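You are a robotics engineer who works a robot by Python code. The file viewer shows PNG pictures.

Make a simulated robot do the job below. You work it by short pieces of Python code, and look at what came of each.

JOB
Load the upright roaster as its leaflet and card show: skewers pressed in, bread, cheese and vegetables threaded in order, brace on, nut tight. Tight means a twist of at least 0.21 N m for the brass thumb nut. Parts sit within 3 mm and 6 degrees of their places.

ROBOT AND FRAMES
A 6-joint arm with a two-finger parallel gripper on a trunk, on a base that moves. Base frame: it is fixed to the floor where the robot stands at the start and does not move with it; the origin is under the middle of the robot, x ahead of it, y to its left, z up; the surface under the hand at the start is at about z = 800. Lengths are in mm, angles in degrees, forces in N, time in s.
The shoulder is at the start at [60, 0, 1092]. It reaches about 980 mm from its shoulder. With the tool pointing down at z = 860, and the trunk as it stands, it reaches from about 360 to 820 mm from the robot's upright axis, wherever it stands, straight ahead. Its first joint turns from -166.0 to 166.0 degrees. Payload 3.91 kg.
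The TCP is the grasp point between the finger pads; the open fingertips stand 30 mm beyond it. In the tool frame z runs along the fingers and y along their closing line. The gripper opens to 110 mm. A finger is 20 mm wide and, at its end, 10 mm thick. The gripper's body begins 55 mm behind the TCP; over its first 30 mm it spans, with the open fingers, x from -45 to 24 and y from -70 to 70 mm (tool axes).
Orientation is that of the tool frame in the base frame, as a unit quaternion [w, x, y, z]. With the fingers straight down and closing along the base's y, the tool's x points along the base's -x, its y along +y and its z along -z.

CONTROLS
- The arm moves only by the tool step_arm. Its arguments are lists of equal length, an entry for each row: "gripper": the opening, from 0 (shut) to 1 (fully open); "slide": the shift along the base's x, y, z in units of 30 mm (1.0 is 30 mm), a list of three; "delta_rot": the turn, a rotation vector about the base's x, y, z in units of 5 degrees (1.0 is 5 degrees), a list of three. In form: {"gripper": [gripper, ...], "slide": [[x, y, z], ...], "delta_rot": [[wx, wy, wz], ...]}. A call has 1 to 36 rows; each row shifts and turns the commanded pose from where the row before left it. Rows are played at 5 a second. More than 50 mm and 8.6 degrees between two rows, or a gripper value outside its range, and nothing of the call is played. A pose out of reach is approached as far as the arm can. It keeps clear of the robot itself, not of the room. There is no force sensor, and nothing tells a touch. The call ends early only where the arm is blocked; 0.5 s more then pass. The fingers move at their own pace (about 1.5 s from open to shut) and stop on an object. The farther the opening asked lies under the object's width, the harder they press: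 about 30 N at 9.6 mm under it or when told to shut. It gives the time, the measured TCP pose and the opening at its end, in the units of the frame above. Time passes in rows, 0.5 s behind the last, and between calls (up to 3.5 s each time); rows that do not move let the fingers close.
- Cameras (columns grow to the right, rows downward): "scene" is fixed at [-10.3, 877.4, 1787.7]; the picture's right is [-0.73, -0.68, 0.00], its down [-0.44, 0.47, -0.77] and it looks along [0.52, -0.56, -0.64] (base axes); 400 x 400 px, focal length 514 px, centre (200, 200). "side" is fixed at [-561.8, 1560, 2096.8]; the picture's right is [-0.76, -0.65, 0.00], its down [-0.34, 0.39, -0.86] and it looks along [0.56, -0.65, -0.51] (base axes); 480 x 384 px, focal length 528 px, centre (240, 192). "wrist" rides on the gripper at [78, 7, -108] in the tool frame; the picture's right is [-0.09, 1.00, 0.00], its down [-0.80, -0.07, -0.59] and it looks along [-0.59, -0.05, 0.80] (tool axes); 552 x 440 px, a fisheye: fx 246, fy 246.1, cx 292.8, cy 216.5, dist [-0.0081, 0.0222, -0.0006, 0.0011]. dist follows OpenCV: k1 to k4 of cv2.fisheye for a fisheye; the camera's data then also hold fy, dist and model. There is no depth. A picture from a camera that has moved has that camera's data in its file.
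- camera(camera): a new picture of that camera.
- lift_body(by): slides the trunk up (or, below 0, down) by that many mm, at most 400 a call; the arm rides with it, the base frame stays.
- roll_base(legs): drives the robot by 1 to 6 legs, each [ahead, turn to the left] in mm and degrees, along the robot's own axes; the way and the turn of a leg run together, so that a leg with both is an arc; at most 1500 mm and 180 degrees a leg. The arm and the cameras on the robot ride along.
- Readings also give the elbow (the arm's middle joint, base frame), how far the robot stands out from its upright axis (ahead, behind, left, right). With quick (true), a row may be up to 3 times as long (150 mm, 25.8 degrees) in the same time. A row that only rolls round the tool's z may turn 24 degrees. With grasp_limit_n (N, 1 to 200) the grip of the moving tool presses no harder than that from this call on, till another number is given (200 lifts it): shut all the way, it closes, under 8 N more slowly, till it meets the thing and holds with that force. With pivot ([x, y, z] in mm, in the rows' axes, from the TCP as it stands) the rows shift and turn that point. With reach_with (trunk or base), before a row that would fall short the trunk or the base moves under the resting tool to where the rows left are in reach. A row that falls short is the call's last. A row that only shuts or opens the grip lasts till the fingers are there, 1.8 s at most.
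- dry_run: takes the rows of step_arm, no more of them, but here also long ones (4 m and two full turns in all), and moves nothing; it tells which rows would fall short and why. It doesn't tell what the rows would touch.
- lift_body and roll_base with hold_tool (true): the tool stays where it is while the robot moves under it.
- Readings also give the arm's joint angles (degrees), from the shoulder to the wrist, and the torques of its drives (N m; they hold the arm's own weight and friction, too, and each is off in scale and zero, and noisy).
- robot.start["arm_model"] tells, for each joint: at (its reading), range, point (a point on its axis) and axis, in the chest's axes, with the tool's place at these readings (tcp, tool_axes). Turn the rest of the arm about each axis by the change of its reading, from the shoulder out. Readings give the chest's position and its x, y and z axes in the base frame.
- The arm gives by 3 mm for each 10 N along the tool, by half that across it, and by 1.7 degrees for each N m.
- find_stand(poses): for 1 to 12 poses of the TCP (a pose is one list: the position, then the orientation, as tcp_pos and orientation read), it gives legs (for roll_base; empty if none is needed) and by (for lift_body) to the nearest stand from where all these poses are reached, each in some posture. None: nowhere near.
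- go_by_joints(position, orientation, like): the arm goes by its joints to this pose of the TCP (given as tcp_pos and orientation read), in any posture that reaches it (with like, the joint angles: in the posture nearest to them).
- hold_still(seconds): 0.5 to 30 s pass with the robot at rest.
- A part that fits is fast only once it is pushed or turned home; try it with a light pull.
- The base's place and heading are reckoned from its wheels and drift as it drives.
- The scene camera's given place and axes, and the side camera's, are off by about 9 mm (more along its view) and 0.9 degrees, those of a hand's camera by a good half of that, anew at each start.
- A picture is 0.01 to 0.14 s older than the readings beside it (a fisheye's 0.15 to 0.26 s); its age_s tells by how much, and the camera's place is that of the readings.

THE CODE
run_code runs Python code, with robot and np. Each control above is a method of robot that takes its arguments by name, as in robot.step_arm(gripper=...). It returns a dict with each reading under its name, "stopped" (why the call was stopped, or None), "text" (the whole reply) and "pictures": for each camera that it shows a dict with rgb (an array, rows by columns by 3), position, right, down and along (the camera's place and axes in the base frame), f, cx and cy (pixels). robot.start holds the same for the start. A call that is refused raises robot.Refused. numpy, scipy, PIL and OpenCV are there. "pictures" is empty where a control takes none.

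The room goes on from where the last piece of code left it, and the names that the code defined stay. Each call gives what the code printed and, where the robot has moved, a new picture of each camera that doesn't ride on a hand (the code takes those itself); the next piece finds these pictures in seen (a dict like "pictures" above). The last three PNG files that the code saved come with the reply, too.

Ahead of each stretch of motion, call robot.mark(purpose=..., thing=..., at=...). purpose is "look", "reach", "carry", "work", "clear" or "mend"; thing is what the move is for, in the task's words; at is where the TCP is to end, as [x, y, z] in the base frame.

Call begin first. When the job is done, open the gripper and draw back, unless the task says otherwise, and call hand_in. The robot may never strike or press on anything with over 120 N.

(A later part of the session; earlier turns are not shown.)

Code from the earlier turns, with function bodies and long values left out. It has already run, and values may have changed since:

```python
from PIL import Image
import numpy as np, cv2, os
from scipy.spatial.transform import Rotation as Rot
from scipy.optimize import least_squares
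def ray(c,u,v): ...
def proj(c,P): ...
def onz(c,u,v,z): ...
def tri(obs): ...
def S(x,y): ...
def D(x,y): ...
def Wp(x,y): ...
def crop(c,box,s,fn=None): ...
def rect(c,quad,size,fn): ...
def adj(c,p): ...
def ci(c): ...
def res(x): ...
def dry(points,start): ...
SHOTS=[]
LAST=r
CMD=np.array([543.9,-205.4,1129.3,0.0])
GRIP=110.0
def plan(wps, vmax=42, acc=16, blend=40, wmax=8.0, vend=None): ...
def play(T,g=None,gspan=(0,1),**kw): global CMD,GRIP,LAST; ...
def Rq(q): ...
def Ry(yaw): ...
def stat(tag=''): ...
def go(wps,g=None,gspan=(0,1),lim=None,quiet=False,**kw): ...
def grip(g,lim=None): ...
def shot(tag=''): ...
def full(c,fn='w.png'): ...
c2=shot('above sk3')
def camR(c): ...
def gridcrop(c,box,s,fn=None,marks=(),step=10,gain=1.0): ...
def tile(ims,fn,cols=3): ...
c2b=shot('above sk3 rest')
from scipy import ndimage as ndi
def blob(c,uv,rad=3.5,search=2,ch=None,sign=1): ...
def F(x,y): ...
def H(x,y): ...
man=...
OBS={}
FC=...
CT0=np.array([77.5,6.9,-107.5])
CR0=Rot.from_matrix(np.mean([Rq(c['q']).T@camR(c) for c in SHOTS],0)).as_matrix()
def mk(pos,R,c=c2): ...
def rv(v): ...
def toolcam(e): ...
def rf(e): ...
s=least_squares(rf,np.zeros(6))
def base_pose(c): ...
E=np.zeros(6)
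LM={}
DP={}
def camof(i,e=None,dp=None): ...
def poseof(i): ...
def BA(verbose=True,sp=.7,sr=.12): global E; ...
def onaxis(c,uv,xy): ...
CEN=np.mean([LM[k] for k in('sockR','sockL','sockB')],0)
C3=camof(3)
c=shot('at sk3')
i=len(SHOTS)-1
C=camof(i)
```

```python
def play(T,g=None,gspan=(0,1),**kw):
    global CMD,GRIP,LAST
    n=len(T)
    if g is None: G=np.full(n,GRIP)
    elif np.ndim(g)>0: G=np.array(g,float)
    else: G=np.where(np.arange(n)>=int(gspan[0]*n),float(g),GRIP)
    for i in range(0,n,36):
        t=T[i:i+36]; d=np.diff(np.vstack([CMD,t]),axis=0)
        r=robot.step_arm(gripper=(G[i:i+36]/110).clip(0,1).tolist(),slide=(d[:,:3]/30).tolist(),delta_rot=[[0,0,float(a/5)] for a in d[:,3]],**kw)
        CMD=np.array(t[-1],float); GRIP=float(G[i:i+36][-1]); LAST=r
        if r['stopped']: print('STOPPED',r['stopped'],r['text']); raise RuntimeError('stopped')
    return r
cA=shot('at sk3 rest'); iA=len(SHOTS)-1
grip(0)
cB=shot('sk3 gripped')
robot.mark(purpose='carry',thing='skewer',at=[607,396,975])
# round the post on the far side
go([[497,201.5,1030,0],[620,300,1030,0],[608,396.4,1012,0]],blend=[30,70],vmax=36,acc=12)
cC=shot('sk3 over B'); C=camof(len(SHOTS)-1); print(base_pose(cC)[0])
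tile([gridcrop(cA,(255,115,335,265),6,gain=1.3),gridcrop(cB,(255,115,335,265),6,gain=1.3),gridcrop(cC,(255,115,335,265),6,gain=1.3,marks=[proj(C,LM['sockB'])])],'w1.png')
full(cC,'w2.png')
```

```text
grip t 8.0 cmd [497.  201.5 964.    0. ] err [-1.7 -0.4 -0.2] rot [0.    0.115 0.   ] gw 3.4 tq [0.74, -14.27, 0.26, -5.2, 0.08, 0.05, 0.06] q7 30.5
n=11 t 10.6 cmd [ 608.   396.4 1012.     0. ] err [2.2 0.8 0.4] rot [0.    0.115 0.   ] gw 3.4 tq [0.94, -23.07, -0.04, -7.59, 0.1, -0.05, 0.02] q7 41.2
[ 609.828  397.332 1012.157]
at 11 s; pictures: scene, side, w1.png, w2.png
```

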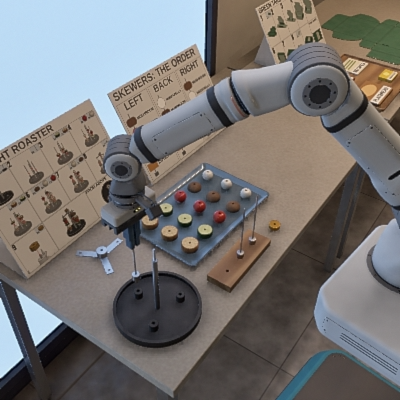

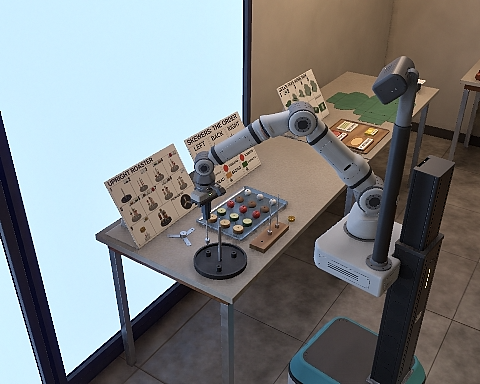

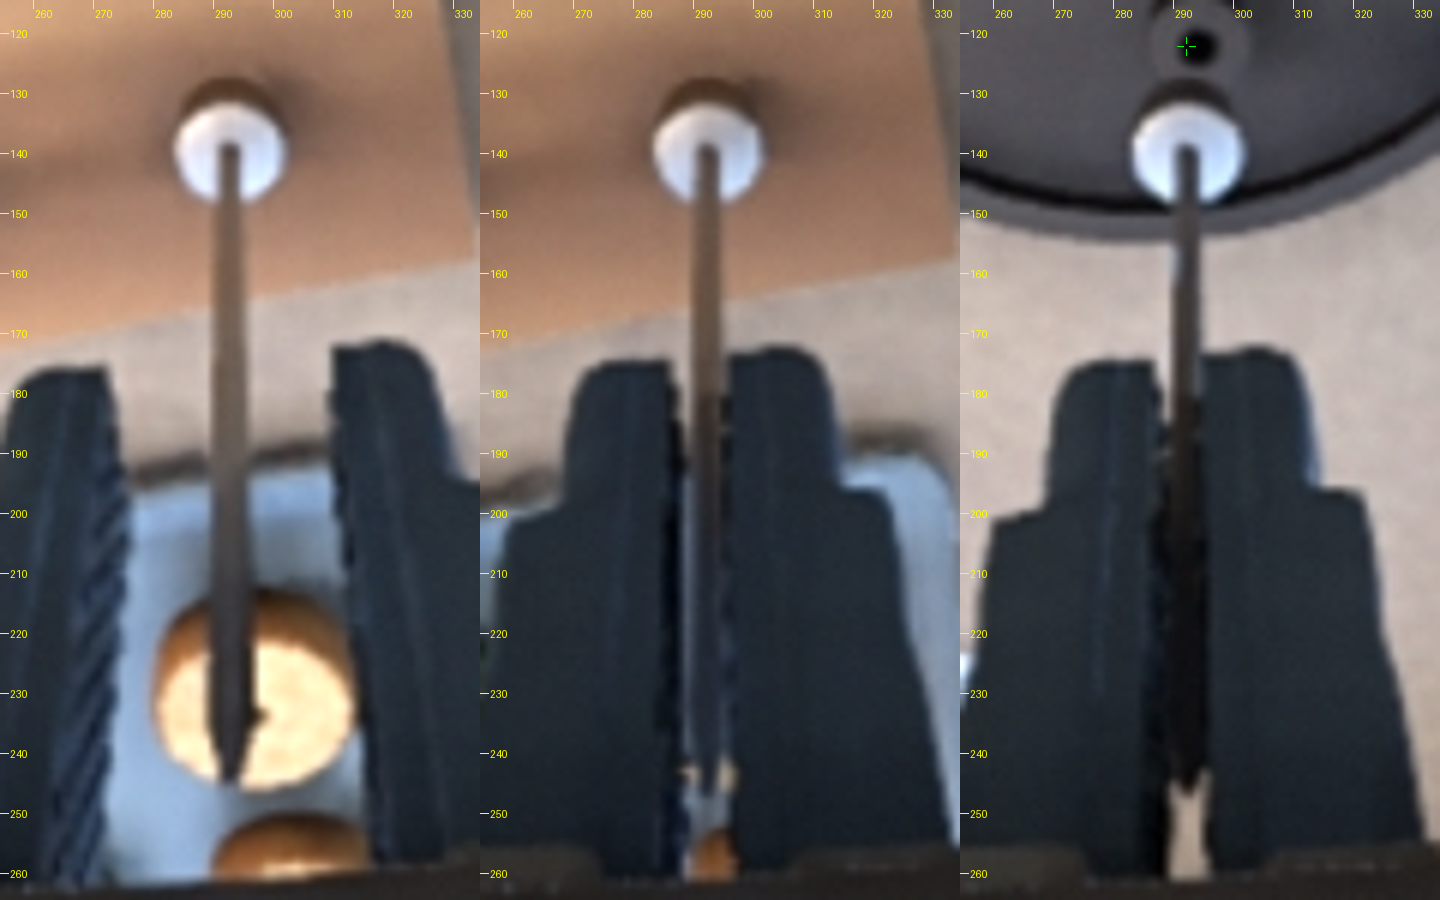

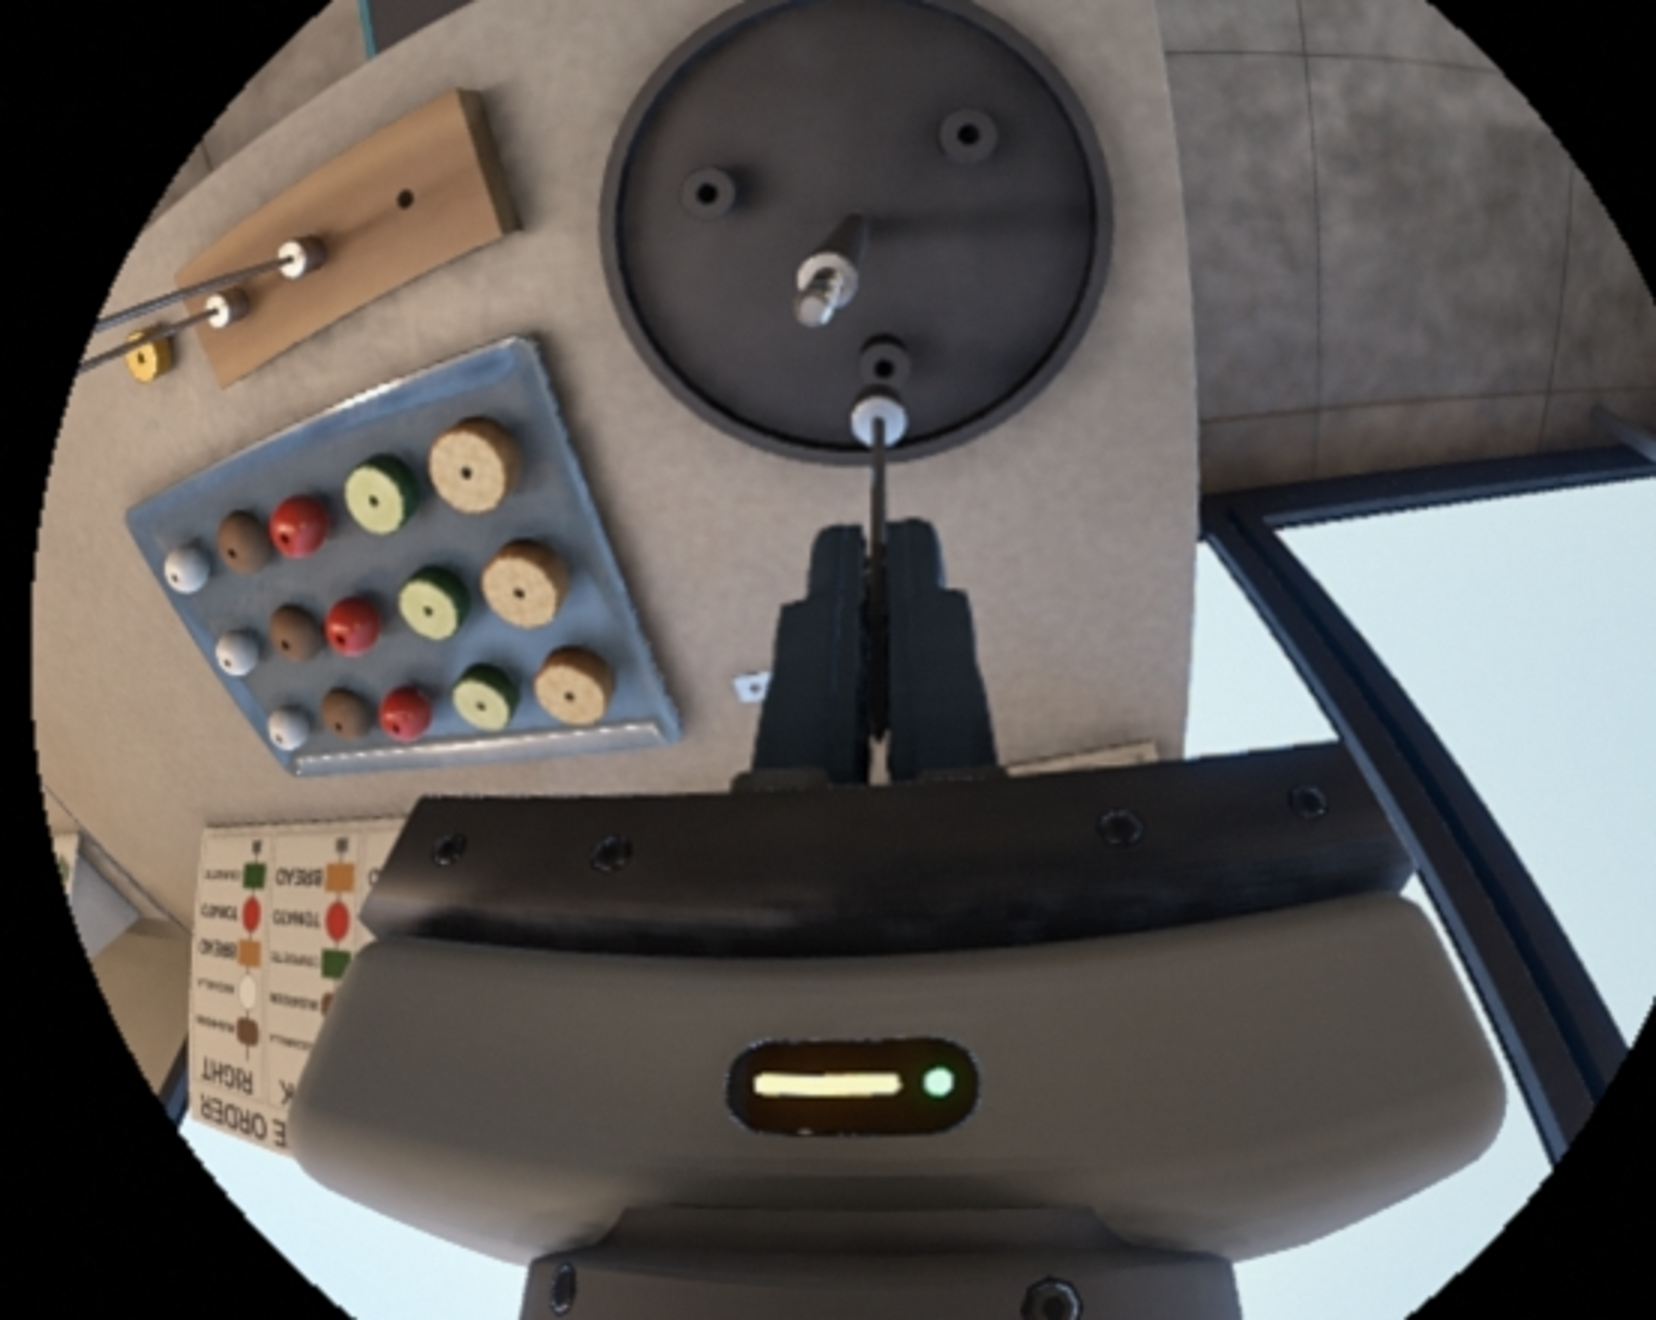

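```python
print(LAST['text'])
iC=len(SHOTS)-1
m={'sockR':F(707,193),'sockL':F(968,134),'sockB':F(884,368),'nut':F(141,358),'bread1':F(466,472),'bread2':F(519,594),'bread3':F(569,696),'cour1':F(373,501),'cour2':F(428,611),'cour3':F(480,706),
'tom1':F(287,538),'tom2':F(341,641),'tom3':F(394,726),'mush1':F(231,551),'mush2':F(285,643),'mush3':F(336,723),'moz1':F(175,578),'moz2':F(227,663),'moz3':F(279,738)}
for n,uv in m.items(): OBS[(iC,n)]=blob(cC,uv,rad=5 if n.startswith(('sock')) else 3,search=1)
OBS[(iC,'posttop')]=np.array(F(812,308))+.2; OBS[(3,'posttop')]=np.array(F(1483,686))+.2
OBS[(iC,'postsh')]=np.array(F(827,279))+.2; OBS[(3,'postsh')]=np.array(F(1430,624))+.2
OBS[(iC,'col2')]=np.array(F(293,260))+.2; OBS[(iC,'col1')]=np.array(F(219,312))+.2
BA()
def edgefit(c,model,p0,pts_fn,out=3.0,ch=None,sign=-1,gain=None):
    pass
gridcrop(cC,(255,70,325,160),14,'w1.png',gain=1.3)
Image.fromarray(seen['scene']['rgb'][200:330,100:210]).resize((1100,1300),Image.BICUBIC).save('w2.png')
```

```text
time_s: 10.6
tcp_pos: [610.2, 397.2, 1012.4]
orientation: [-0.001, 0.0, 1.0, 0.0]
grip_width: 3.4
joint angles: [-41.1, 37.4, 0.0, 85.5, 0.0, 57.2, 41.2]
joint torques: [0.94, -23.07, -0.04, -7.59, 0.1, -0.05, 0.02]
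elbow: [361.6, 180.0, 1388.1]
joints allow a turn about the tool's z of: [130.0, -210.0]
trunk travel left (down, up): [-517.0, 93.0]
robot x, y, heading: [95.5, -2.3, 0.0]
stands out: [573.0, 260.0, 455.0, 263.0]
chest position: [95.5, -0.6, 1091.6]
chest axes: [[1.0, 0.0007, -0.0002], [-0.0007, 1.0, -0.0001], [0.0002, 0.0001, 1.0]]
E [-0.321  0.839  0.64   0.288  0.207  0.085] sd [0.804 0.368 0.836 0.121 0.288 0.096] fing [-0.506  0.717] rms 0.45776447900821005
0 afterroll dp [-0.319  0.066  0.261  0.06  -0.003 -0.009] pose-cmd [0.382 0.177 0.395] [-0.005  0.052  0.016] rms 0.06 []
1 way1 dp [ 0.175 -0.448 -1.137 -0.026 -0.021  0.055] pose-cmd [-1.199 -1.215 -1.031] [-0.45   0.015  0.003] rms 0.11 []
3 above sk3 rest dp [ 0.162  0.477  0.373 -0.069  0.04   0.03 ] pose-cmd [-2.267  0.124 -2.222] [-0.053  0.11   0.043] rms 0.14 []
7 sk3 over B dp [-0.023 -0.091  0.271 -0.029  0.006 -0.019] pose-cmd [1.805 0.842 0.427] [-0.223  0.204 -0.021] rms 0.11 []
nut [511.138 -24.321 813.396] [1.3 0.7 1.2]
moz1 [648.383 -69.731 827.882] [1.4 0.7 1.4]
moz2 [718.762 -64.333 826.657] [1.4 0.8 1.6]
moz3 [787.99  -59.231 826.914] [1.5 0.8 1.9]
mush1 [643.321  -3.652 821.515] [1.3 0.7 1.3]
tom1 [637.713  62.436 832.295] [1.2 0.7 1.3]
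tom2 [708.521  67.745 830.647] [1.3 0.7 1.5]
cour1 [633.211 128.589 818.81 ] [1.3 0.7 1.3]
cour2 [703.721 134.049 818.117] [1.3 0.8 1.5]
cour3 [773.827 139.087 817.431] [1.4 0.8 1.7]
bread1 [628.508 194.6   820.291] [1.2 0.7 1.2]
bread2 [698.6   199.96  819.829] [1.3 0.7 1.4]
bread3 [768.673 205.157 819.383] [1.4 0.8 1.7]
mush2 [713.468   1.849 821.235] [1.4 0.8 1.6]
mush3 [783.966   6.584 820.211] [1.5 0.9 1.9]
tom3 [778.654  73.063 829.931] [1.4 0.8 1.8]
sockR [527.749 337.328 822.887] [1.1 0.7 1.3]
sockL [515.328 437.583 822.918] [1.1 0.8 1.5]
sockB [607.91  398.052 822.683] [1.2 0.8 1.5]
tip3 [495.62  201.449 986.651] [0.8 0.6 1.3]
col3 [495.173 200.956 833.297] [1.3 0.9 2.3]
col2 [502.476 141.02  833.291] [1.2 0.8 1.5]
col1 [509.88   81.275 833.37 ] [1.3 0.8 1.5]
tip2 [502.921 141.891 985.536] [0.8 0.6 1.2]
tip1 [510.391  82.313 984.974] [0.8 0.6 1.2]
posttop [ 551.815  392.083 1000.371] [0.8 0.7 1.2]
postsh [551.412 392.003 966.361] [0.8 0.7 1.3]
at 11 s; pictures: w1.png, w2.png
```

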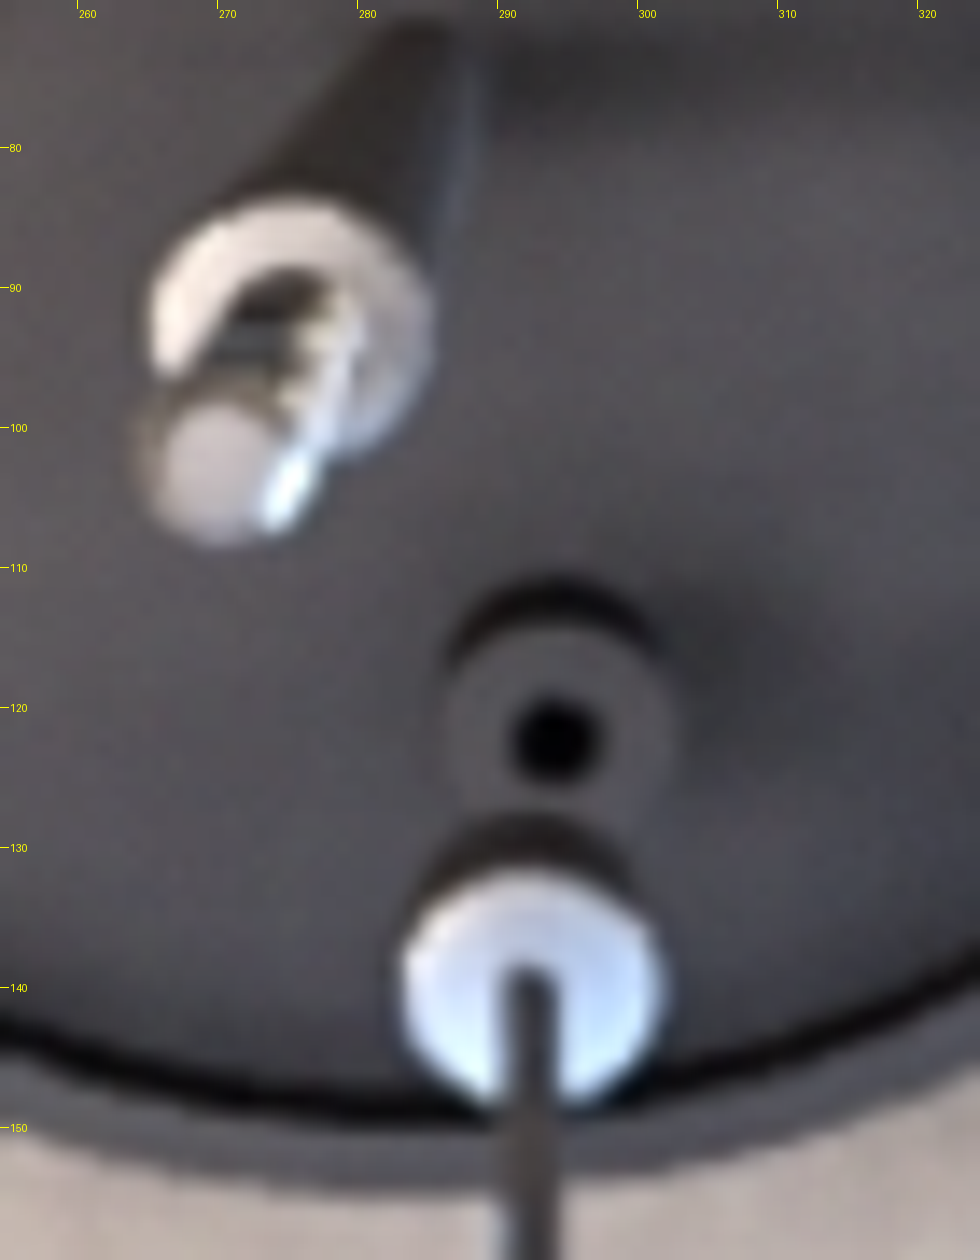

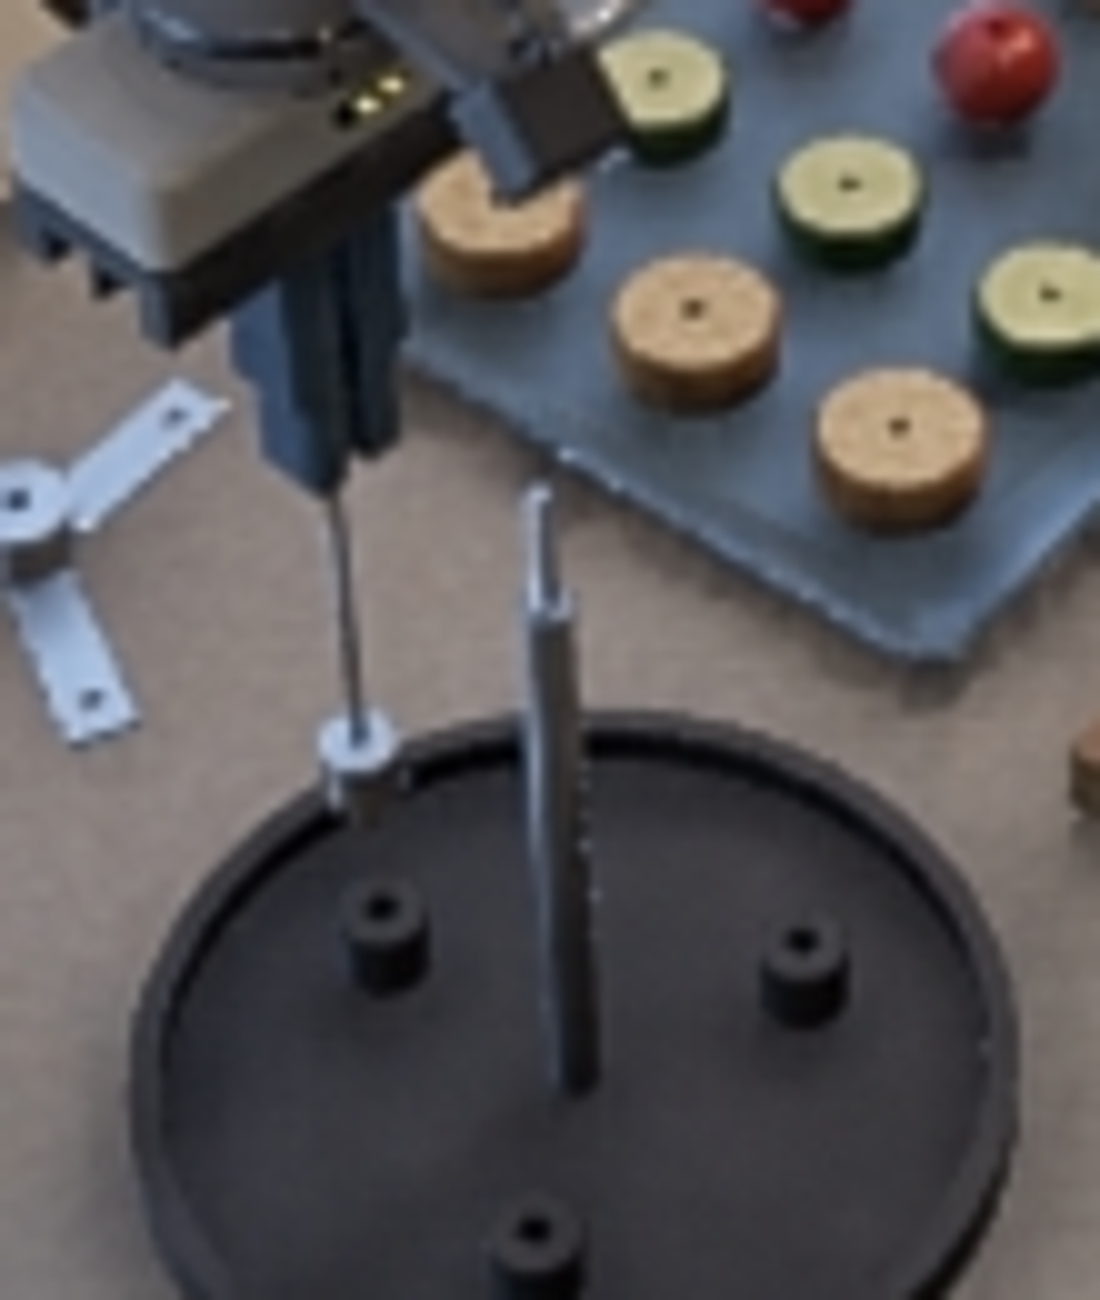

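```python
LEVEL=[['bread1','bread2','bread3'],['cour1','cour2','cour3'],['tom1','tom2','tom3'],['mush1','mush2','mush3'],['moz1','moz2','moz3'],['sockR','sockL','sockB']]
def BA(verbose=True,sp=.7,sr=.12):
    global E
    from collections import Counter
    cnt=Counter(n for i,n in OBS); ns=[n for n in cnt if cnt[n]>1]; ids=sorted({i for i,n in OBS if n in ns})
    for n in ns:
        if n not in LM: LM[n]=tri([(camof(i),*OBS[(i,m)]) for i,m in OBS if m==n])[0]
    per={i:[n for j,n in OBS if j==i and n in ns] for i in ids}
    idx={i:[ns.index(n) for n in per[i]] for i in ids}; uv={i:np.array([OBS[(i,n)] for n in per[i]]) for i in ids}
    sg={i:np.array([.5 if n.startswith(('tip','col','post')) else .2 for n in per[i]])[:,None] for i in ids}
    FP=np.array([p for p,u in FC],float); FU=np.array([u for p,u in FC])+.2
    k0=8+6*len(ids); BP={i:base_pose(SHOTS[i]) for i in ids}
    lev=[[ns.index(n) for n in g] for g in LEVEL]; so=lev[-1]; pt=[ns.index('posttop'),ns.index('postsh')]
    def fshot(x,a,i):
        e=x[:6]; L=x[k0:].reshape(-1,3); dp=x[8+6*a:14+6*a]; p,Rt=BP[i]; Rt=rv(dp[3:])@Rt
        C=mk(p+dp[:3]+Rt@(CT0+e[:3]),Rt@rv(e[3:])@CR0)
        return np.r_[((proj(C,L[idx[i]])-uv[i])/sg[i]).ravel(),dp[:3]/sp,dp[3:]/sr]
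    def frest(x):
        e=x[:6]; L=x[k0:].reshape(-1,3); r=[]
        Q=FP.copy(); Q[:,0]*=1+x[6]/10; Q[:,1]+=np.sign(Q[:,1])*x[7]
        r.append(((proj(toolcam(e),Q)-FU)/.4).ravel()); r.append(e[:3]/3); r.append(e[3:]/.35); r.append(x[6:8]/.6)
        for g in lev: r.append((L[g,2]-L[g,2].mean())/.25)
        r.append((L[pt,:2]-L[so,:2].mean(0)).ravel()/.25)
        return np.concatenate(r)
    def f(x): return np.concatenate([fshot(x,a,i) for a,i in enumerate(ids)]+[frest(x)])
    def jac(x):
        Js=[]
        for a,i in list(enumerate(ids))+[(None,None)]:
            fn=(lambda y:fshot(y,a,i)) if a is not None else frest
            cols=list(range(6))+list(range(8+6*a,14+6*a))+[k0+3*j+k for j in idx[i] for k in range(3)] if a is not None else list(range(8))+list(range(k0,len(x)))
            r0=fn(x); J=np.zeros((len(r0),len(x)))
            for k in cols:
                y=x.copy(); y[k]+=1e-4; J[:,k]=(fn(y)-r0)/1e-4
            Js.append(J)
        return np.vstack(Js)
    x0=np.concatenate([E,[0,0]]+[DP.get(i,np.zeros(6)) for i in ids]+[LM[n] for n in ns])
    s=least_squares(f,x0,jac=jac,loss='soft_l1',f_scale=2.0,max_nfev=25); x=s.x; E=x[:6].copy()
    for a,i in enumerate(ids): DP[i]=x[8+6*a:14+6*a].copy()
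    for a,n in enumerate(ns): LM[n]=x[k0+3*a:k0+3*a+3].copy()
    C=np.sqrt(np.diag(np.linalg.inv(s.jac.T@s.jac)))
    print('E',E,'sd',C[:6],'fing',x[6:8],'rms',np.sqrt(np.mean(s.fun**2)))
    if verbose:
        for i in ids:
            p,Rt=poseof(i); rr=proj(camof(i),np.array([LM[n] for n in per[i]]))-uv[i]
            print(i,SHOTS[i]['tag'],'dp',DP[i].round(2),'pose-cmd',(p-SHOTS[i]['cmd'][:3]).round(2),Rot.from_matrix(Rt@Ry(SHOTS[i]['cmd'][3]).T).as_rotvec(degrees=True).round(2),'rms %.2f'%np.sqrt(np.mean(rr**2)),[n for n,q_ in zip(per[i],rr) if np.abs(q_).max()>.8])
        print('; '.join('%s %s'%(n,LM[n].round(1)) for n in ns))
BA()
def circle(P,r,R=np.eye(3),n=48):
    t=np.linspace(0,2*np.pi,n); return np.array(P)+(np.stack([r*np.cos(t),r*np.sin(t),0*t],1))@R.T
TC=toolcam(E)
col=onz(TC,292.5,140.0,130.7); print('collar in tool',col,'dia',np.linalg.norm(onz(TC,283.3,140,130.7)-onz(TC,301.8,140,130.7)))
print('tip in tool',onz(TC,292.8,246,-22.5))
p,Rt=poseof(iC); foot=p+Rt@np.array([col[0]*1.15,col[1]*1.15,157]); print('foot',foot,'sock',LM['sockB'],'d',LM['sockB']-foot)
C=camof(iC); print('hole dia',np.linalg.norm(onz(C,291.1,122.3,823)-onz(C,297.3,122.3,823)),'post',np.linalg.norm(onz(C,265.3,93,966)-onz(C,285.4,93,966)),np.linalg.norm(onz(C,264,102,997)-onz(C,277.3,102,997)))
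```

```text
E [ 0.612  0.337  1.135  0.126 -0.18   0.02 ] sd [0.5   0.308 0.756 0.095 0.106 0.093] fing [-0.477  0.71 ] rms 0.5155587645632097
0 afterroll dp [-0.38 -0.14 -0.09  0.02  0.02 -0.01] pose-cmd [ 0.32 -0.03  0.05] [-0.04  0.07  0.02] rms 0.05 []
1 way1 dp [ 0.18 -0.37 -1.57 -0.03 -0.02  0.05] pose-cmd [-1.19 -1.14 -1.47] [-0.45  0.01 -0.01] rms 0.11 []
3 above sk3 rest dp [ 0.35  0.64  0.11 -0.06  0.03  0.02] pose-cmd [-2.08  0.29 -2.49] [-0.04  0.1   0.04] rms 0.14 []
7 sk3 over B dp [-0.16 -0.09  1.51  0.03 -0.06 -0.  ] pose-cmd [1.67 0.84 1.67] [-0.16  0.14 -0.01] rms 0.15 []
nut [512.9 -23.7 812.4]; moz1 [650.2 -69.1 827.6]; moz2 [720.4 -63.5 827.4]; moz3 [790.  -58.4 827.6]; mush1 [645.   -2.9 821.6]; tom1 [639.5  63.2 832.1]; tom2 [709.9  68.6 831.8]; cour1 [634.7 129.4 819.3]; cour2 [705.2 134.9 819.2]; cour3 [775.3 140.  819.2]; bread1 [629.9 195.4 821.1]; bread2 [700.  200.8 821.1]; bread3 [770.1 206.  821.1]; mush2 [715.3   2.6 821.6]; mush3 [785.5   7.6 821.6]; tom3 [779.8  74.1 831.8]; sockR [528.9 338.  823.6]; sockL [516.4 438.2 823.7]; sockB [609.1 398.8 823.7]; tip3 [495.8 201.7 986.6]; col3 [496.5 201.6 833.2]; col2 [503.9 141.7 833. ]; col1 [511.4  81.9 832.8]; tip2 [503.2 142.2 985.2]; tip1 [510.8  82.6 984.5]; posttop [ 551.5  391.8 1001.3]; postsh [551.5 391.8 967.3]
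collar in tool [ -2.723  -0.314 130.7  ] dia 18.56039194896899
tip in tool [ -1.421   0.169 -22.5  ]
foot [612.413 396.432 856.66 ] sock [609.102 398.818 823.742] d [ -3.312   2.386 -32.919]
hole dia 7.560027234785701 post 12.261813316735177 6.575863506824067
at 11 s; pictures: none, as the robot has not moved
```

```python
ALIVE=set(n for n in LM if not n.startswith(('tip','col','post')))
def blobq(c,uv,rad,search=2):
    g=c['rgb'].astype(float).mean(2)
    u0,v0=int(round(uv[0])),int(round(uv[1]))
    if not(14<u0<g.shape[1]-14 and 14<v0<g.shape[0]-14): return None
    sub=g[v0-14:v0+15,u0-14:u0+15]
    dog=ndi.gaussian_filter(sub,rad*.8)-ndi.gaussian_filter(sub,rad*.3)
    w=dog[14-search:15+search,14-search:15+search]; j,i=np.unravel_index(w.argmax(),w.shape); u0+=i-search; v0+=j-search
    R=int(np.ceil(rad))+1; yy,xx=np.mgrid[v0-R:v0+R+1,u0-R:u0+R+1]; m=np.hypot(xx-u0,yy-v0)<=rad+.5
    x,y,z=xx[m],yy[m],g[yy[m],xx[m]]
    def f(p): return p[3]+p[4]*(x-u0)+p[5]*(y-v0)-p[2]*np.exp(-((x-p[0])**2+(y-p[1])**2)/(2*p[6]**2))-z
    s=least_squares(f,[u0,v0,z.max()-z.min(),z.max(),0,0,rad*.35],max_nfev=40); p=s.x
    q=np.sqrt(np.mean(s.fun**2))/max(p[2],1e-3)
    if p[2]<22 or q>.115 or abs(p[6])>rad*.7 or abs(p[6])<.5 or np.hypot(p[0]-u0,p[1]-v0)>1.2: return None
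    return p[:2]
def locate(i=None,store=True,verbose=True,skip=()):
    i=len(SHOTS)-1 if i is None else i; c=SHOTS[i]; dp=np.zeros(6)
    for it,(search,tol) in enumerate(((3,1.2),(1,.7))):
        C=camof(i,dp=dp); ob={}
        for n in ALIVE:
            if n in skip: continue
            uv=proj(C,LM[n]); dist=np.linalg.norm(LM[n]-C['position'])
            if uv[1]>262-max(0,(uv[0]-280))*.08-4 and 120<uv[0]<470: continue
            rad=max(3,(7.5 if n.startswith(('sock','hole')) else 6 if n.startswith(('nut','br_')) else 4.5)*246/dist*.8)
            b=blobq(c,uv,min(rad,8),search)
            if b is not None: ob[n]=b
        if not ob: print('no landmarks'); DP[i]=dp; return poseof(i)
        for rep in range(2):
            ns=list(ob); X=np.array([LM[n] for n in ns]); U=np.array([ob[n] for n in ns])
            f=lambda d:np.r_[((proj(camof(i,dp=d),X)-U)/.2).ravel(),d[:3]/.8,d[3:]/.13]
            s=least_squares(f,dp,loss='cauchy' if rep==0 else 'linear',f_scale=3.0); dp=s.x
            rr=np.linalg.norm(proj(camof(i,dp=dp),X)-U,axis=1)
            ob={n:ob[n] for n,a in zip(ns,rr) if a<tol}
            if not ob: print('no inliers'); DP[i]=np.zeros(6); return poseof(i)
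    DP[i]=dp
    if store:
        for n in ob: OBS[(i,n)]=ob[n]
    p,Rt=poseof(i)
    if verbose: print('loc',i,c['tag'],'n',len(ob),'rms %.2f'%np.sqrt(np.mean(rr[rr<tol]**2)),'dp',dp.round(2),'pose',p.round(2),'-cmd',(p-c['cmd'][:3]).round(2),'rot',Rot.from_matrix(Rt@Ry(c['cmd'][3]).T).as_rotvec(degrees=True).round(2),[n for n in ob if n.startswith('sock')])
    return p,Rt
def go(wps,g=None,gspan=(0,1),lim=None,quiet=False,settle=0,**kw):
    T=plan(wps,**kw)
    if settle: T=np.vstack([T]+[T[-1:]]*settle)
    r=play(T,g,gspan,**({'grasp_limit_n':lim} if lim else {}))
    if not quiet: stat('n=%d'%len(T))
    return r
def rel(dx,dy,dz,dyaw=0): return CMD+np.array([dx,dy,dz,dyaw])
FOOT=np.array([col[0]*1.1,col[1]*1.15,157])
go([rel(-3.3,2.4,-27)],vmax=15,acc=6)
c=shot('sk3 near B'); p,Rt=locate(); foot=p+Rt@FOOT; print('d',LM['sockB']-foot)
C=camof(len(SHOTS)-1)
gridcrop(c,(260,105,325,160),14,'w1.png',gain=1.6,marks=[circle(LM['sockB'],10) is None or proj(C,circle(LM['sockB'],10))])
```

```text
n=4 t 11.9 cmd [604.7 398.8 985.    0. ] err [ 0.3 -0.7  1.4] rot [0.    0.115 0.   ] gw 3.4 tq [0.44, -22.38, -0.25, -7.38, -0.03, -0.01, 0.08] q7 41.5
loc 8 sk3 near B n 12 rms 0.13 dp [-1.13  2.28  0.03  0.14  0.02  0.02] pose [604.19 400.12 985.32] -cmd [-0.51  1.32  0.32] rot [-0.03  0.11 -0.02] ['sockL']
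d [ 2.216 -0.86  -4.575]
at 12 s; pictures: scene, side, w1.png
```

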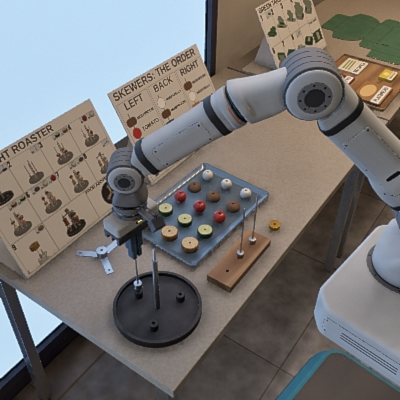

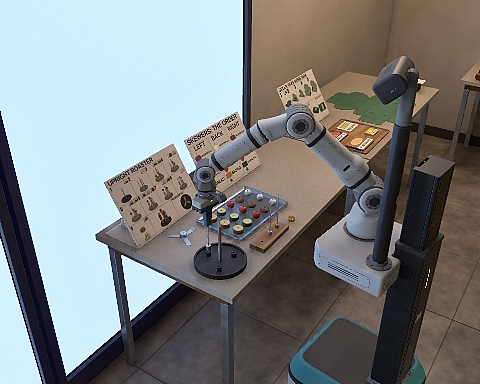

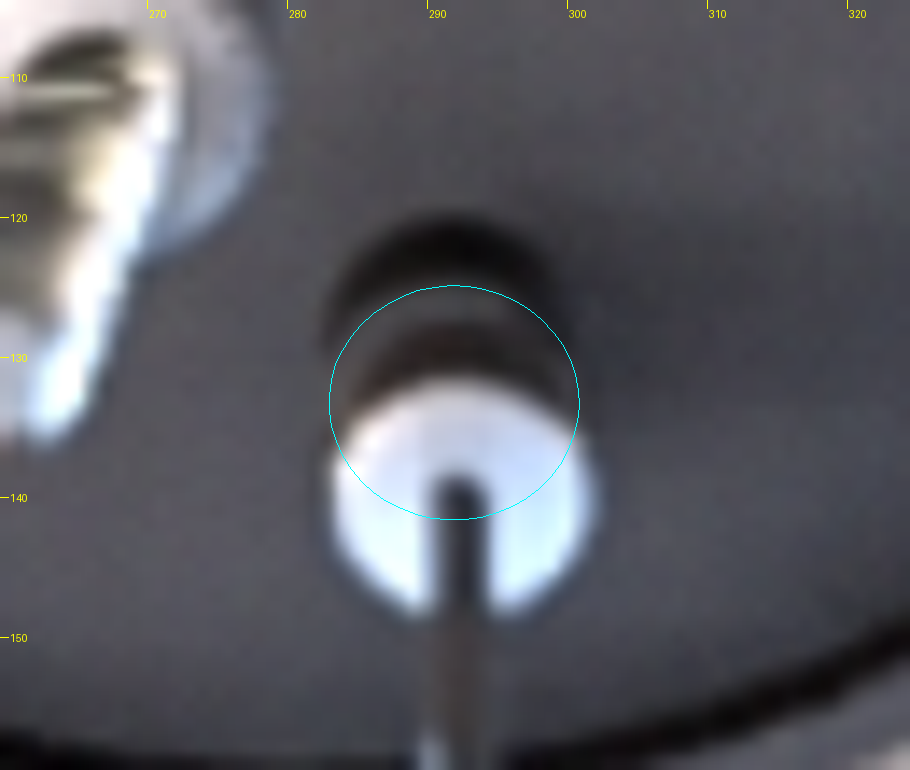

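```python
LAST=robot.hold_still(seconds=0.5); stat()
c=shot('sk3 near B rest'); print(c['age_s'],base_pose(c)[0]); p,Rt=locate(); foot=p+Rt@FOOT; print('d',LM['sockB']-foot)
print(LAST['chest position'],LAST['chest axes'],LAST['joint angles'])
```

```text
t 12.4 cmd [604.7 398.8 985.    0. ] err [ 0.4 -0.7  1.4] rot [0.    0.115 0.   ] gw 3.4 tq [0.52, -22.44, 0.23, -7.17, 0.15, -0.06, 0.09] q7 41.5
0.237 [605.38  397.759 985.264]
loc 9 sk3 near B rest n 11 rms 0.13 dp [-1.16  2.46 -0.    0.11  0.07  0.05] pose [604.22 400.22 985.26] -cmd [-0.48  1.42  0.26] rot [-0.03  0.18 -0.  ] ['sockL']
d [ 2.385 -0.947 -4.511]
[95.4, -0.7, 1091.6] [[1.0, 0.0007, -0.0001], [-0.0007, 1.0, 0.0], [0.0001, 0.0, 1.0]] [-41.5, 38.9, 0.0, 87.5, 0.0, 53.7, 41.5]
at 12 s; pictures: scene, side
```

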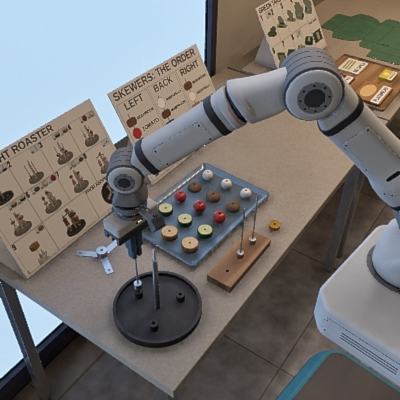

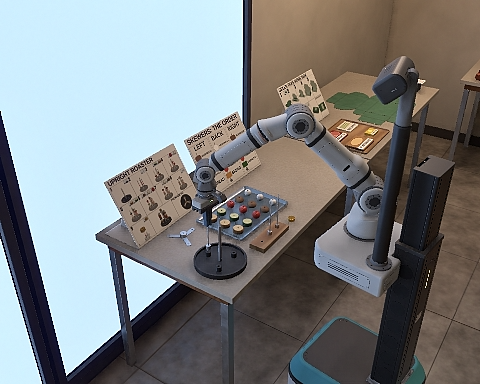

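```python
go([rel(2.0,-0.8,-2)],vmax=15,acc=3)
c=shot('sk3 mouth B'); p,Rt=locate(); foot=p+Rt@FOOT; print('d',LM['sockB']-foot)
C=camof(len(SHOTS)-1)
a=gridcrop(c,(270,110,315,160),14,gain=1.6,marks=[proj(C,circle(LM['sockB'],10)),proj(C,circle(LM['sockB']-[0,0,16],10))])
b=Image.fromarray(np.clip(robot.camera(camera='scene')['pictures']['scene']['rgb'][270:310,120:156]*1.8,0,255).astype(np.uint8)).resize((630,700),Image.BICUBIC)
tile([a,b],'w1.png',2)
```

```text
n=2 t 13.0 cmd [606.7 398.  983.    0. ] err [-1.1  0.1  3.1] rot [-0.115  0.573  0.   ] gw 3.4 tq [1.74, -19.8, 0.04, -6.51, -0.15, -0.33, 0.06] q7 41.1
loc 10 sk3 mouth B n 13 rms 0.16 dp [-0.69  1.83 -1.51  0.21 -0.06 -0.05] pose [605.12 399.87 985.51] -cmd [-1.58  1.87  2.51] rot [0.09 0.53 0.  ] ['sockL']
d [ 2.44  -0.951 -4.752]
at 13 s; pictures: scene, side, w1.png
```

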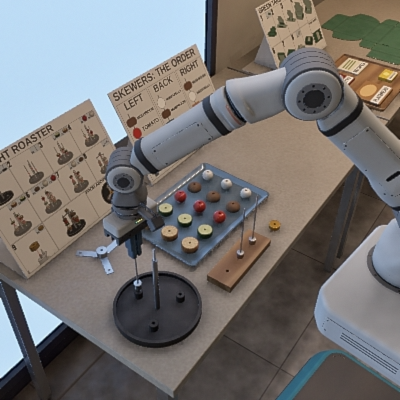

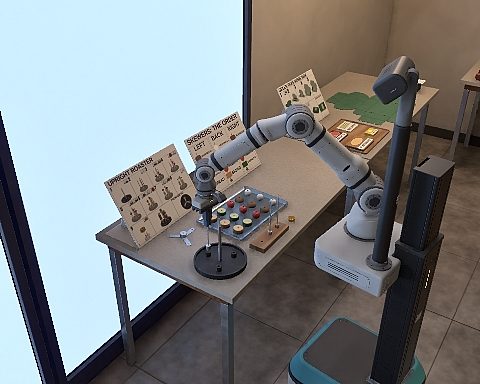

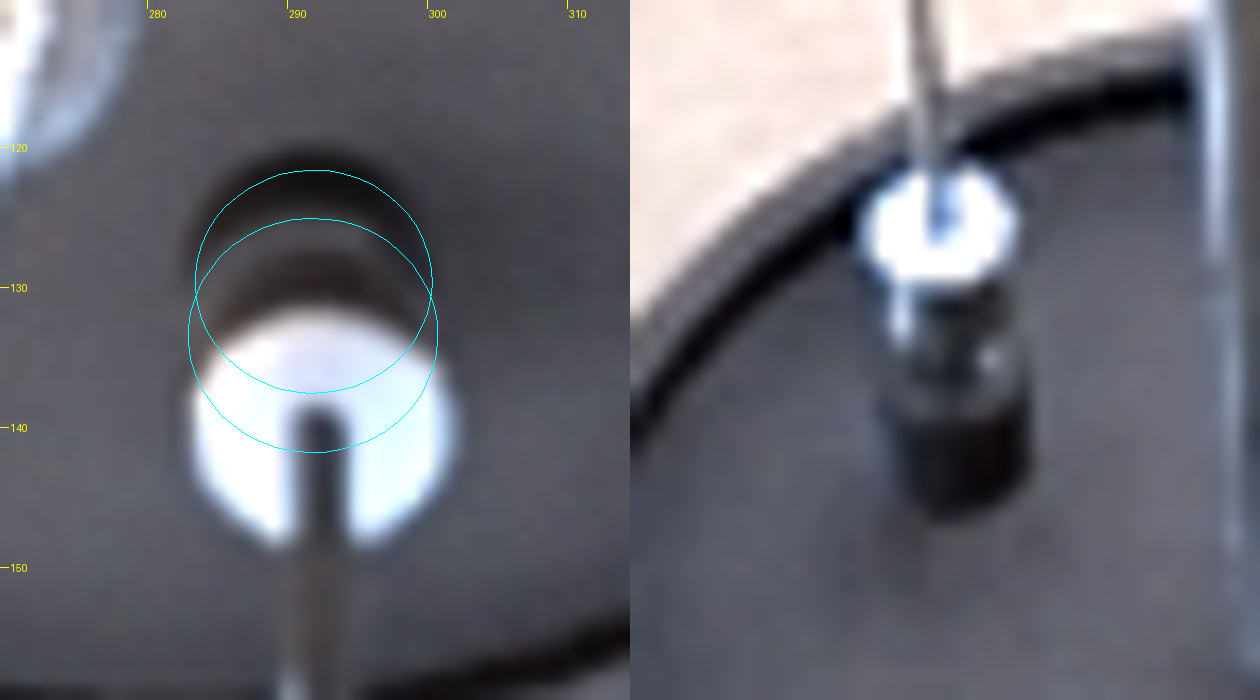

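```python
robot.mark(purpose='mend',thing='skewer',at=[606.7,398,988])
go([rel(0,0,5.5)],vmax=15,acc=4)
c=shot('sk3 mouth B2'); p,Rt=locate(); FOOT[2]=162; foot=p+Rt@FOOT; print('d',LM['sockB']-foot)
C=camof(len(SHOTS)-1)
a=gridcrop(c,(270,110,315,160),14,gain=1.6,marks=[proj(C,circle(LM['sockB'],10.5)),proj(C,circle(LM['sockB']-[0,0,18],10.5))])
b=Image.fromarray(np.clip(robot.camera(camera='scene')['pictures']['scene']['rgb'][270:310,120:156]*1.8,0,255).astype(np.uint8)).resize((630,700),Image.BICUBIC)
tile([a,b],'w1.png',2)
```

```text
n=2 t 13.8 cmd [606.7 398.  988.5   0. ] err [-0.2  0.9 -1.2] rot [-0.115  0.115  0.   ] gw 3.4 tq [0.86, -23.26, -0.13, -7.99, 0.04, 0.08, 0.04] q7 41.4
loc 11 sk3 mouth B2 n 10 rms 0.13 dp [-0.09  2.66 -1.11  0.22 -0.    0.04] pose [606.58 400.53 986.23] -cmd [-0.12  2.53 -2.27] rot [ 0.02  0.28 -0.01] ['sockL']
d [ 0.327 -1.402 -0.48 ]
at 14 s; pictures: scene, side, w1.png
```

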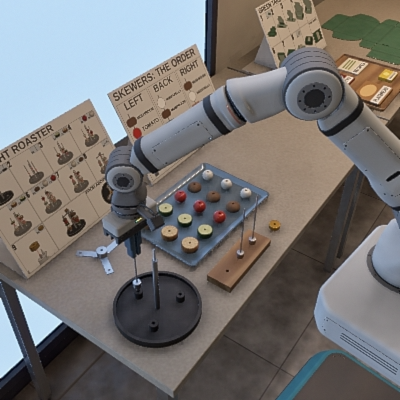

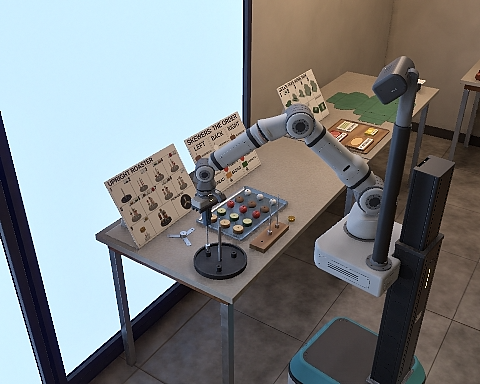

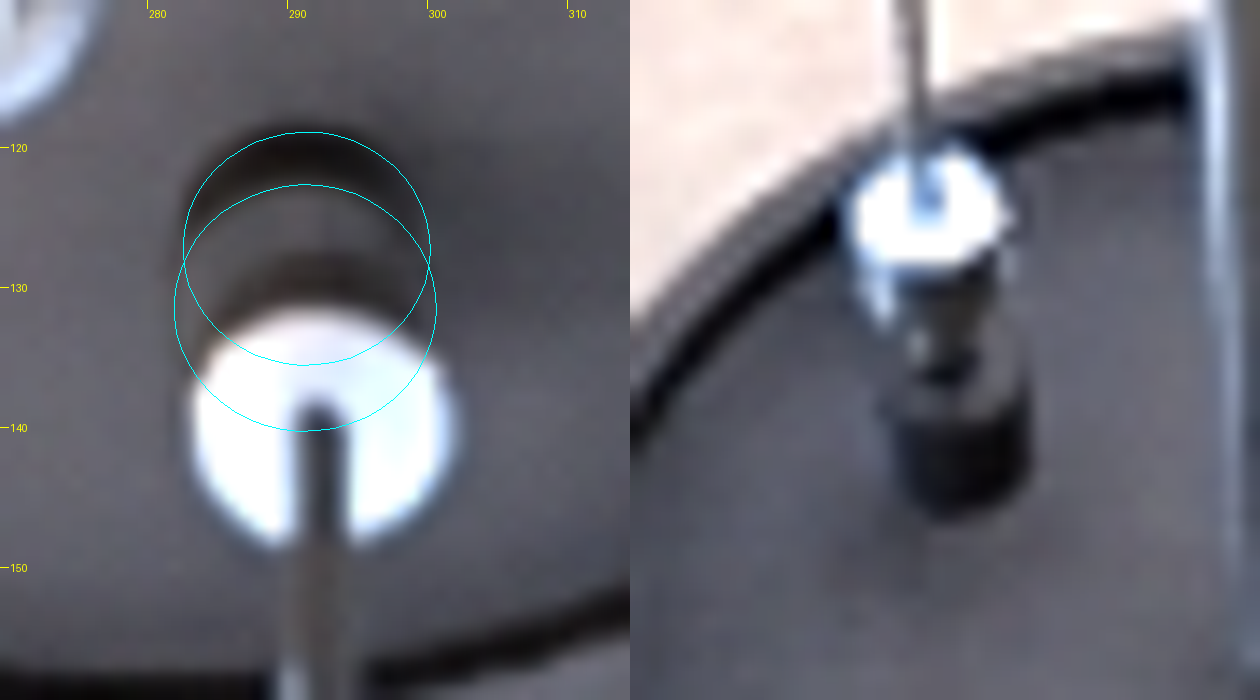

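```python
robot.mark(purpose='work',thing='skewer',at=[607,397,967])
go([rel(0.2,-1.6,0)],vmax=15,acc=4)
c=shot('sk3 mouth B3'); p,Rt=locate(); foot=p+Rt@FOOT; print('d',LM['sockB']-foot, base_pose(c)[0],LAST['joint angles'])
```

```text
n=1 t 14.3 cmd [606.9 396.4 988.5   0. ] err [ 0.4  1.1 -0.4] rot [-0.115  0.115  0.   ] gw 3.4 tq [0.79, -23.8, -0.15, -7.62, 0.02, 0.1, 0.05] q7 41.3
loc 12 sk3 mouth B3 n 11 rms 0.14 dp [-1.09  2.79 -0.81  0.17  0.04 -0.11] pose [606.85 400.26 987.32] -cmd [-0.05  3.86 -1.18] rot [-0.02  0.19 -0.02] []
d [-0.217 -1.021 -1.567] [607.937 397.467 988.126] [-41.3, 38.9, 0.0, 87.2, 0.0, 54.0, 41.3]
at 14 s; pictures: scene, side
```

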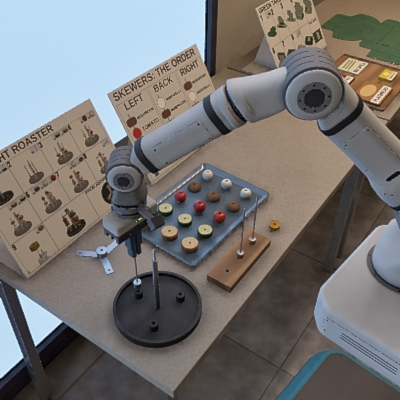

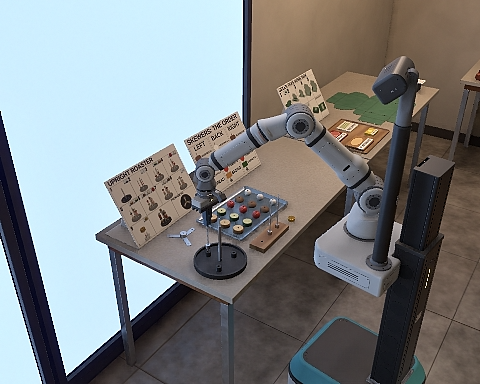

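```python
LAST=robot.hold_still(seconds=0.5); stat()
c=shot('sk3 mouth B3 rest'); p,Rt=locate(); foot=p+Rt@FOOT; print('d',LM['sockB']-foot, base_pose(c)[0],LAST['joint angles'])
```

```text
t 14.8 cmd [606.9 396.4 988.5   0. ] err [ 0.4  1.2 -0.3] rot [-0.115  0.115  0.   ] gw 3.4 tq [0.51, -23.08, -0.13, -7.58, -0.02, 0.06, 0.11] q7 41.3
loc 13 sk3 mouth B3 rest n 12 rms 0.15 dp [-0.97  1.73 -0.79  0.2   0.06 -0.12] pose [606.86 399.36 987.44] -cmd [-0.04  2.96 -1.06] rot [-0.01  0.2  -0.03] ['sockL']
d [-0.181 -0.162 -1.684] [607.835 397.633 988.227] [-41.3, 38.9, 0.0, 87.2, 0.0, 54.1, 41.3]
at 15 s; pictures: scene, side
```

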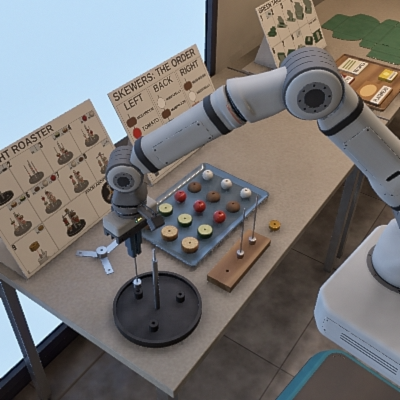

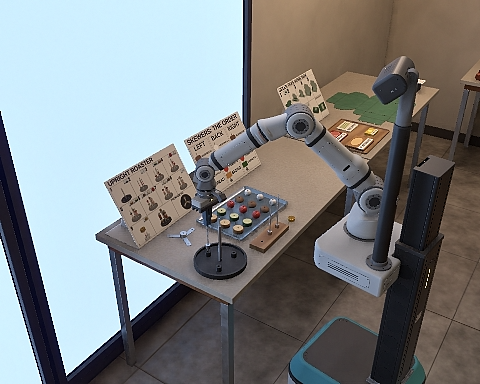

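```python
go([rel(0,0,-11)],vmax=5,acc=4,settle=1)
c=shot('B half'); p,Rt=locate(store=False); print('collar bottom above socket',p[2]-144.7-LM['sockB'][2])
```

```text
n=5 t 15.8 cmd [606.9 396.4 977.5   0. ] err [-0.4  0.4 -0.2] rot [-0.115  0.115  0.   ] gw 3.6 tq [0.67, -23.39, 0.15, -7.17, -0.08, 0.07, 0.12] q7 41.3
loc 14 B half n 12 rms 0.16 dp [ 0.55  2.68 -0.5   0.16 -0.06  0.03] pose [606.92 399.17 978.12] -cmd [0.02 2.77 0.62] rot [-0.05  0.16 -0.06] ['sockL']
collar bottom above socket 9.681415854341367
at 16 s; pictures: scene, side
```

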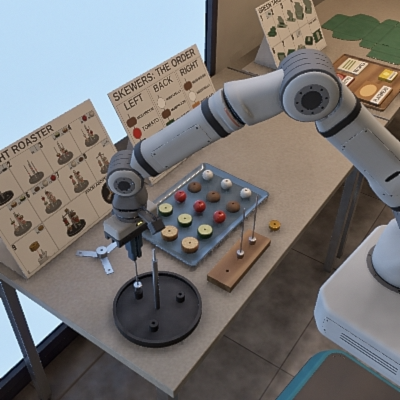

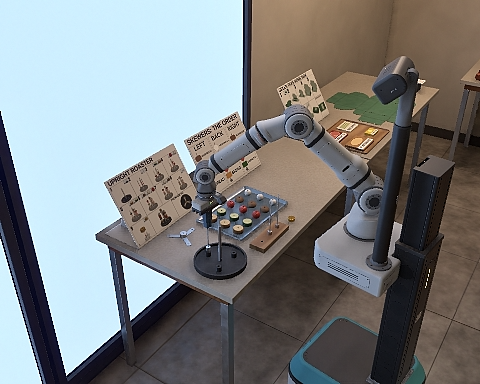

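```python
go([rel(0,0,-14)],vmax=5,acc=4,settle=1)
c=shot('B press'); p,Rt=locate(store=False); print('collar bottom above socket',p[2]-144.7-LM['sockB'][2])
def skv(c,sock,box=(120,270,156,310)):
    C=camof(len(SHOTS)-1)
    a=gridcrop(c,(270,110,315,160),14,gain=1.6,marks=[proj(C,circle(LM[sock],10.5))])
    a2=gridcrop(c,(270,215,315,265),14,gain=2)
    b=Image.fromarray(np.clip(robot.camera(camera='scene')['pictures']['scene']['rgb'][box[1]:box[3],box[0]:box[2]]*1.8,0,255).astype(np.uint8)).resize((630,700),Image.BICUBIC)
    tile([a,a2,b],'w1.png',3)
skv(c,'sockB')
```

```text
n=5 t 16.9 cmd [606.9 396.4 963.5   0. ] err [ 1.3 -0.1  6. ] rot [0. 0. 0.] gw 3.6 tq [1.07, -16.02, 0.18, -2.89, 0.05, 0.17, 0.1] q7 41.1
loc 15 B press n 12 rms 0.19 dp [-0.02  2.65 -0.44  0.15  0.04 -0.05] pose [607.29 399.26 969.92] -cmd [0.39 2.86 6.42] rot [ 0.15  0.14 -0.05] ['sockR', 'sockL']
collar bottom above socket 1.4744699833152026
at 17 s; pictures: scene, side, w1.png
```

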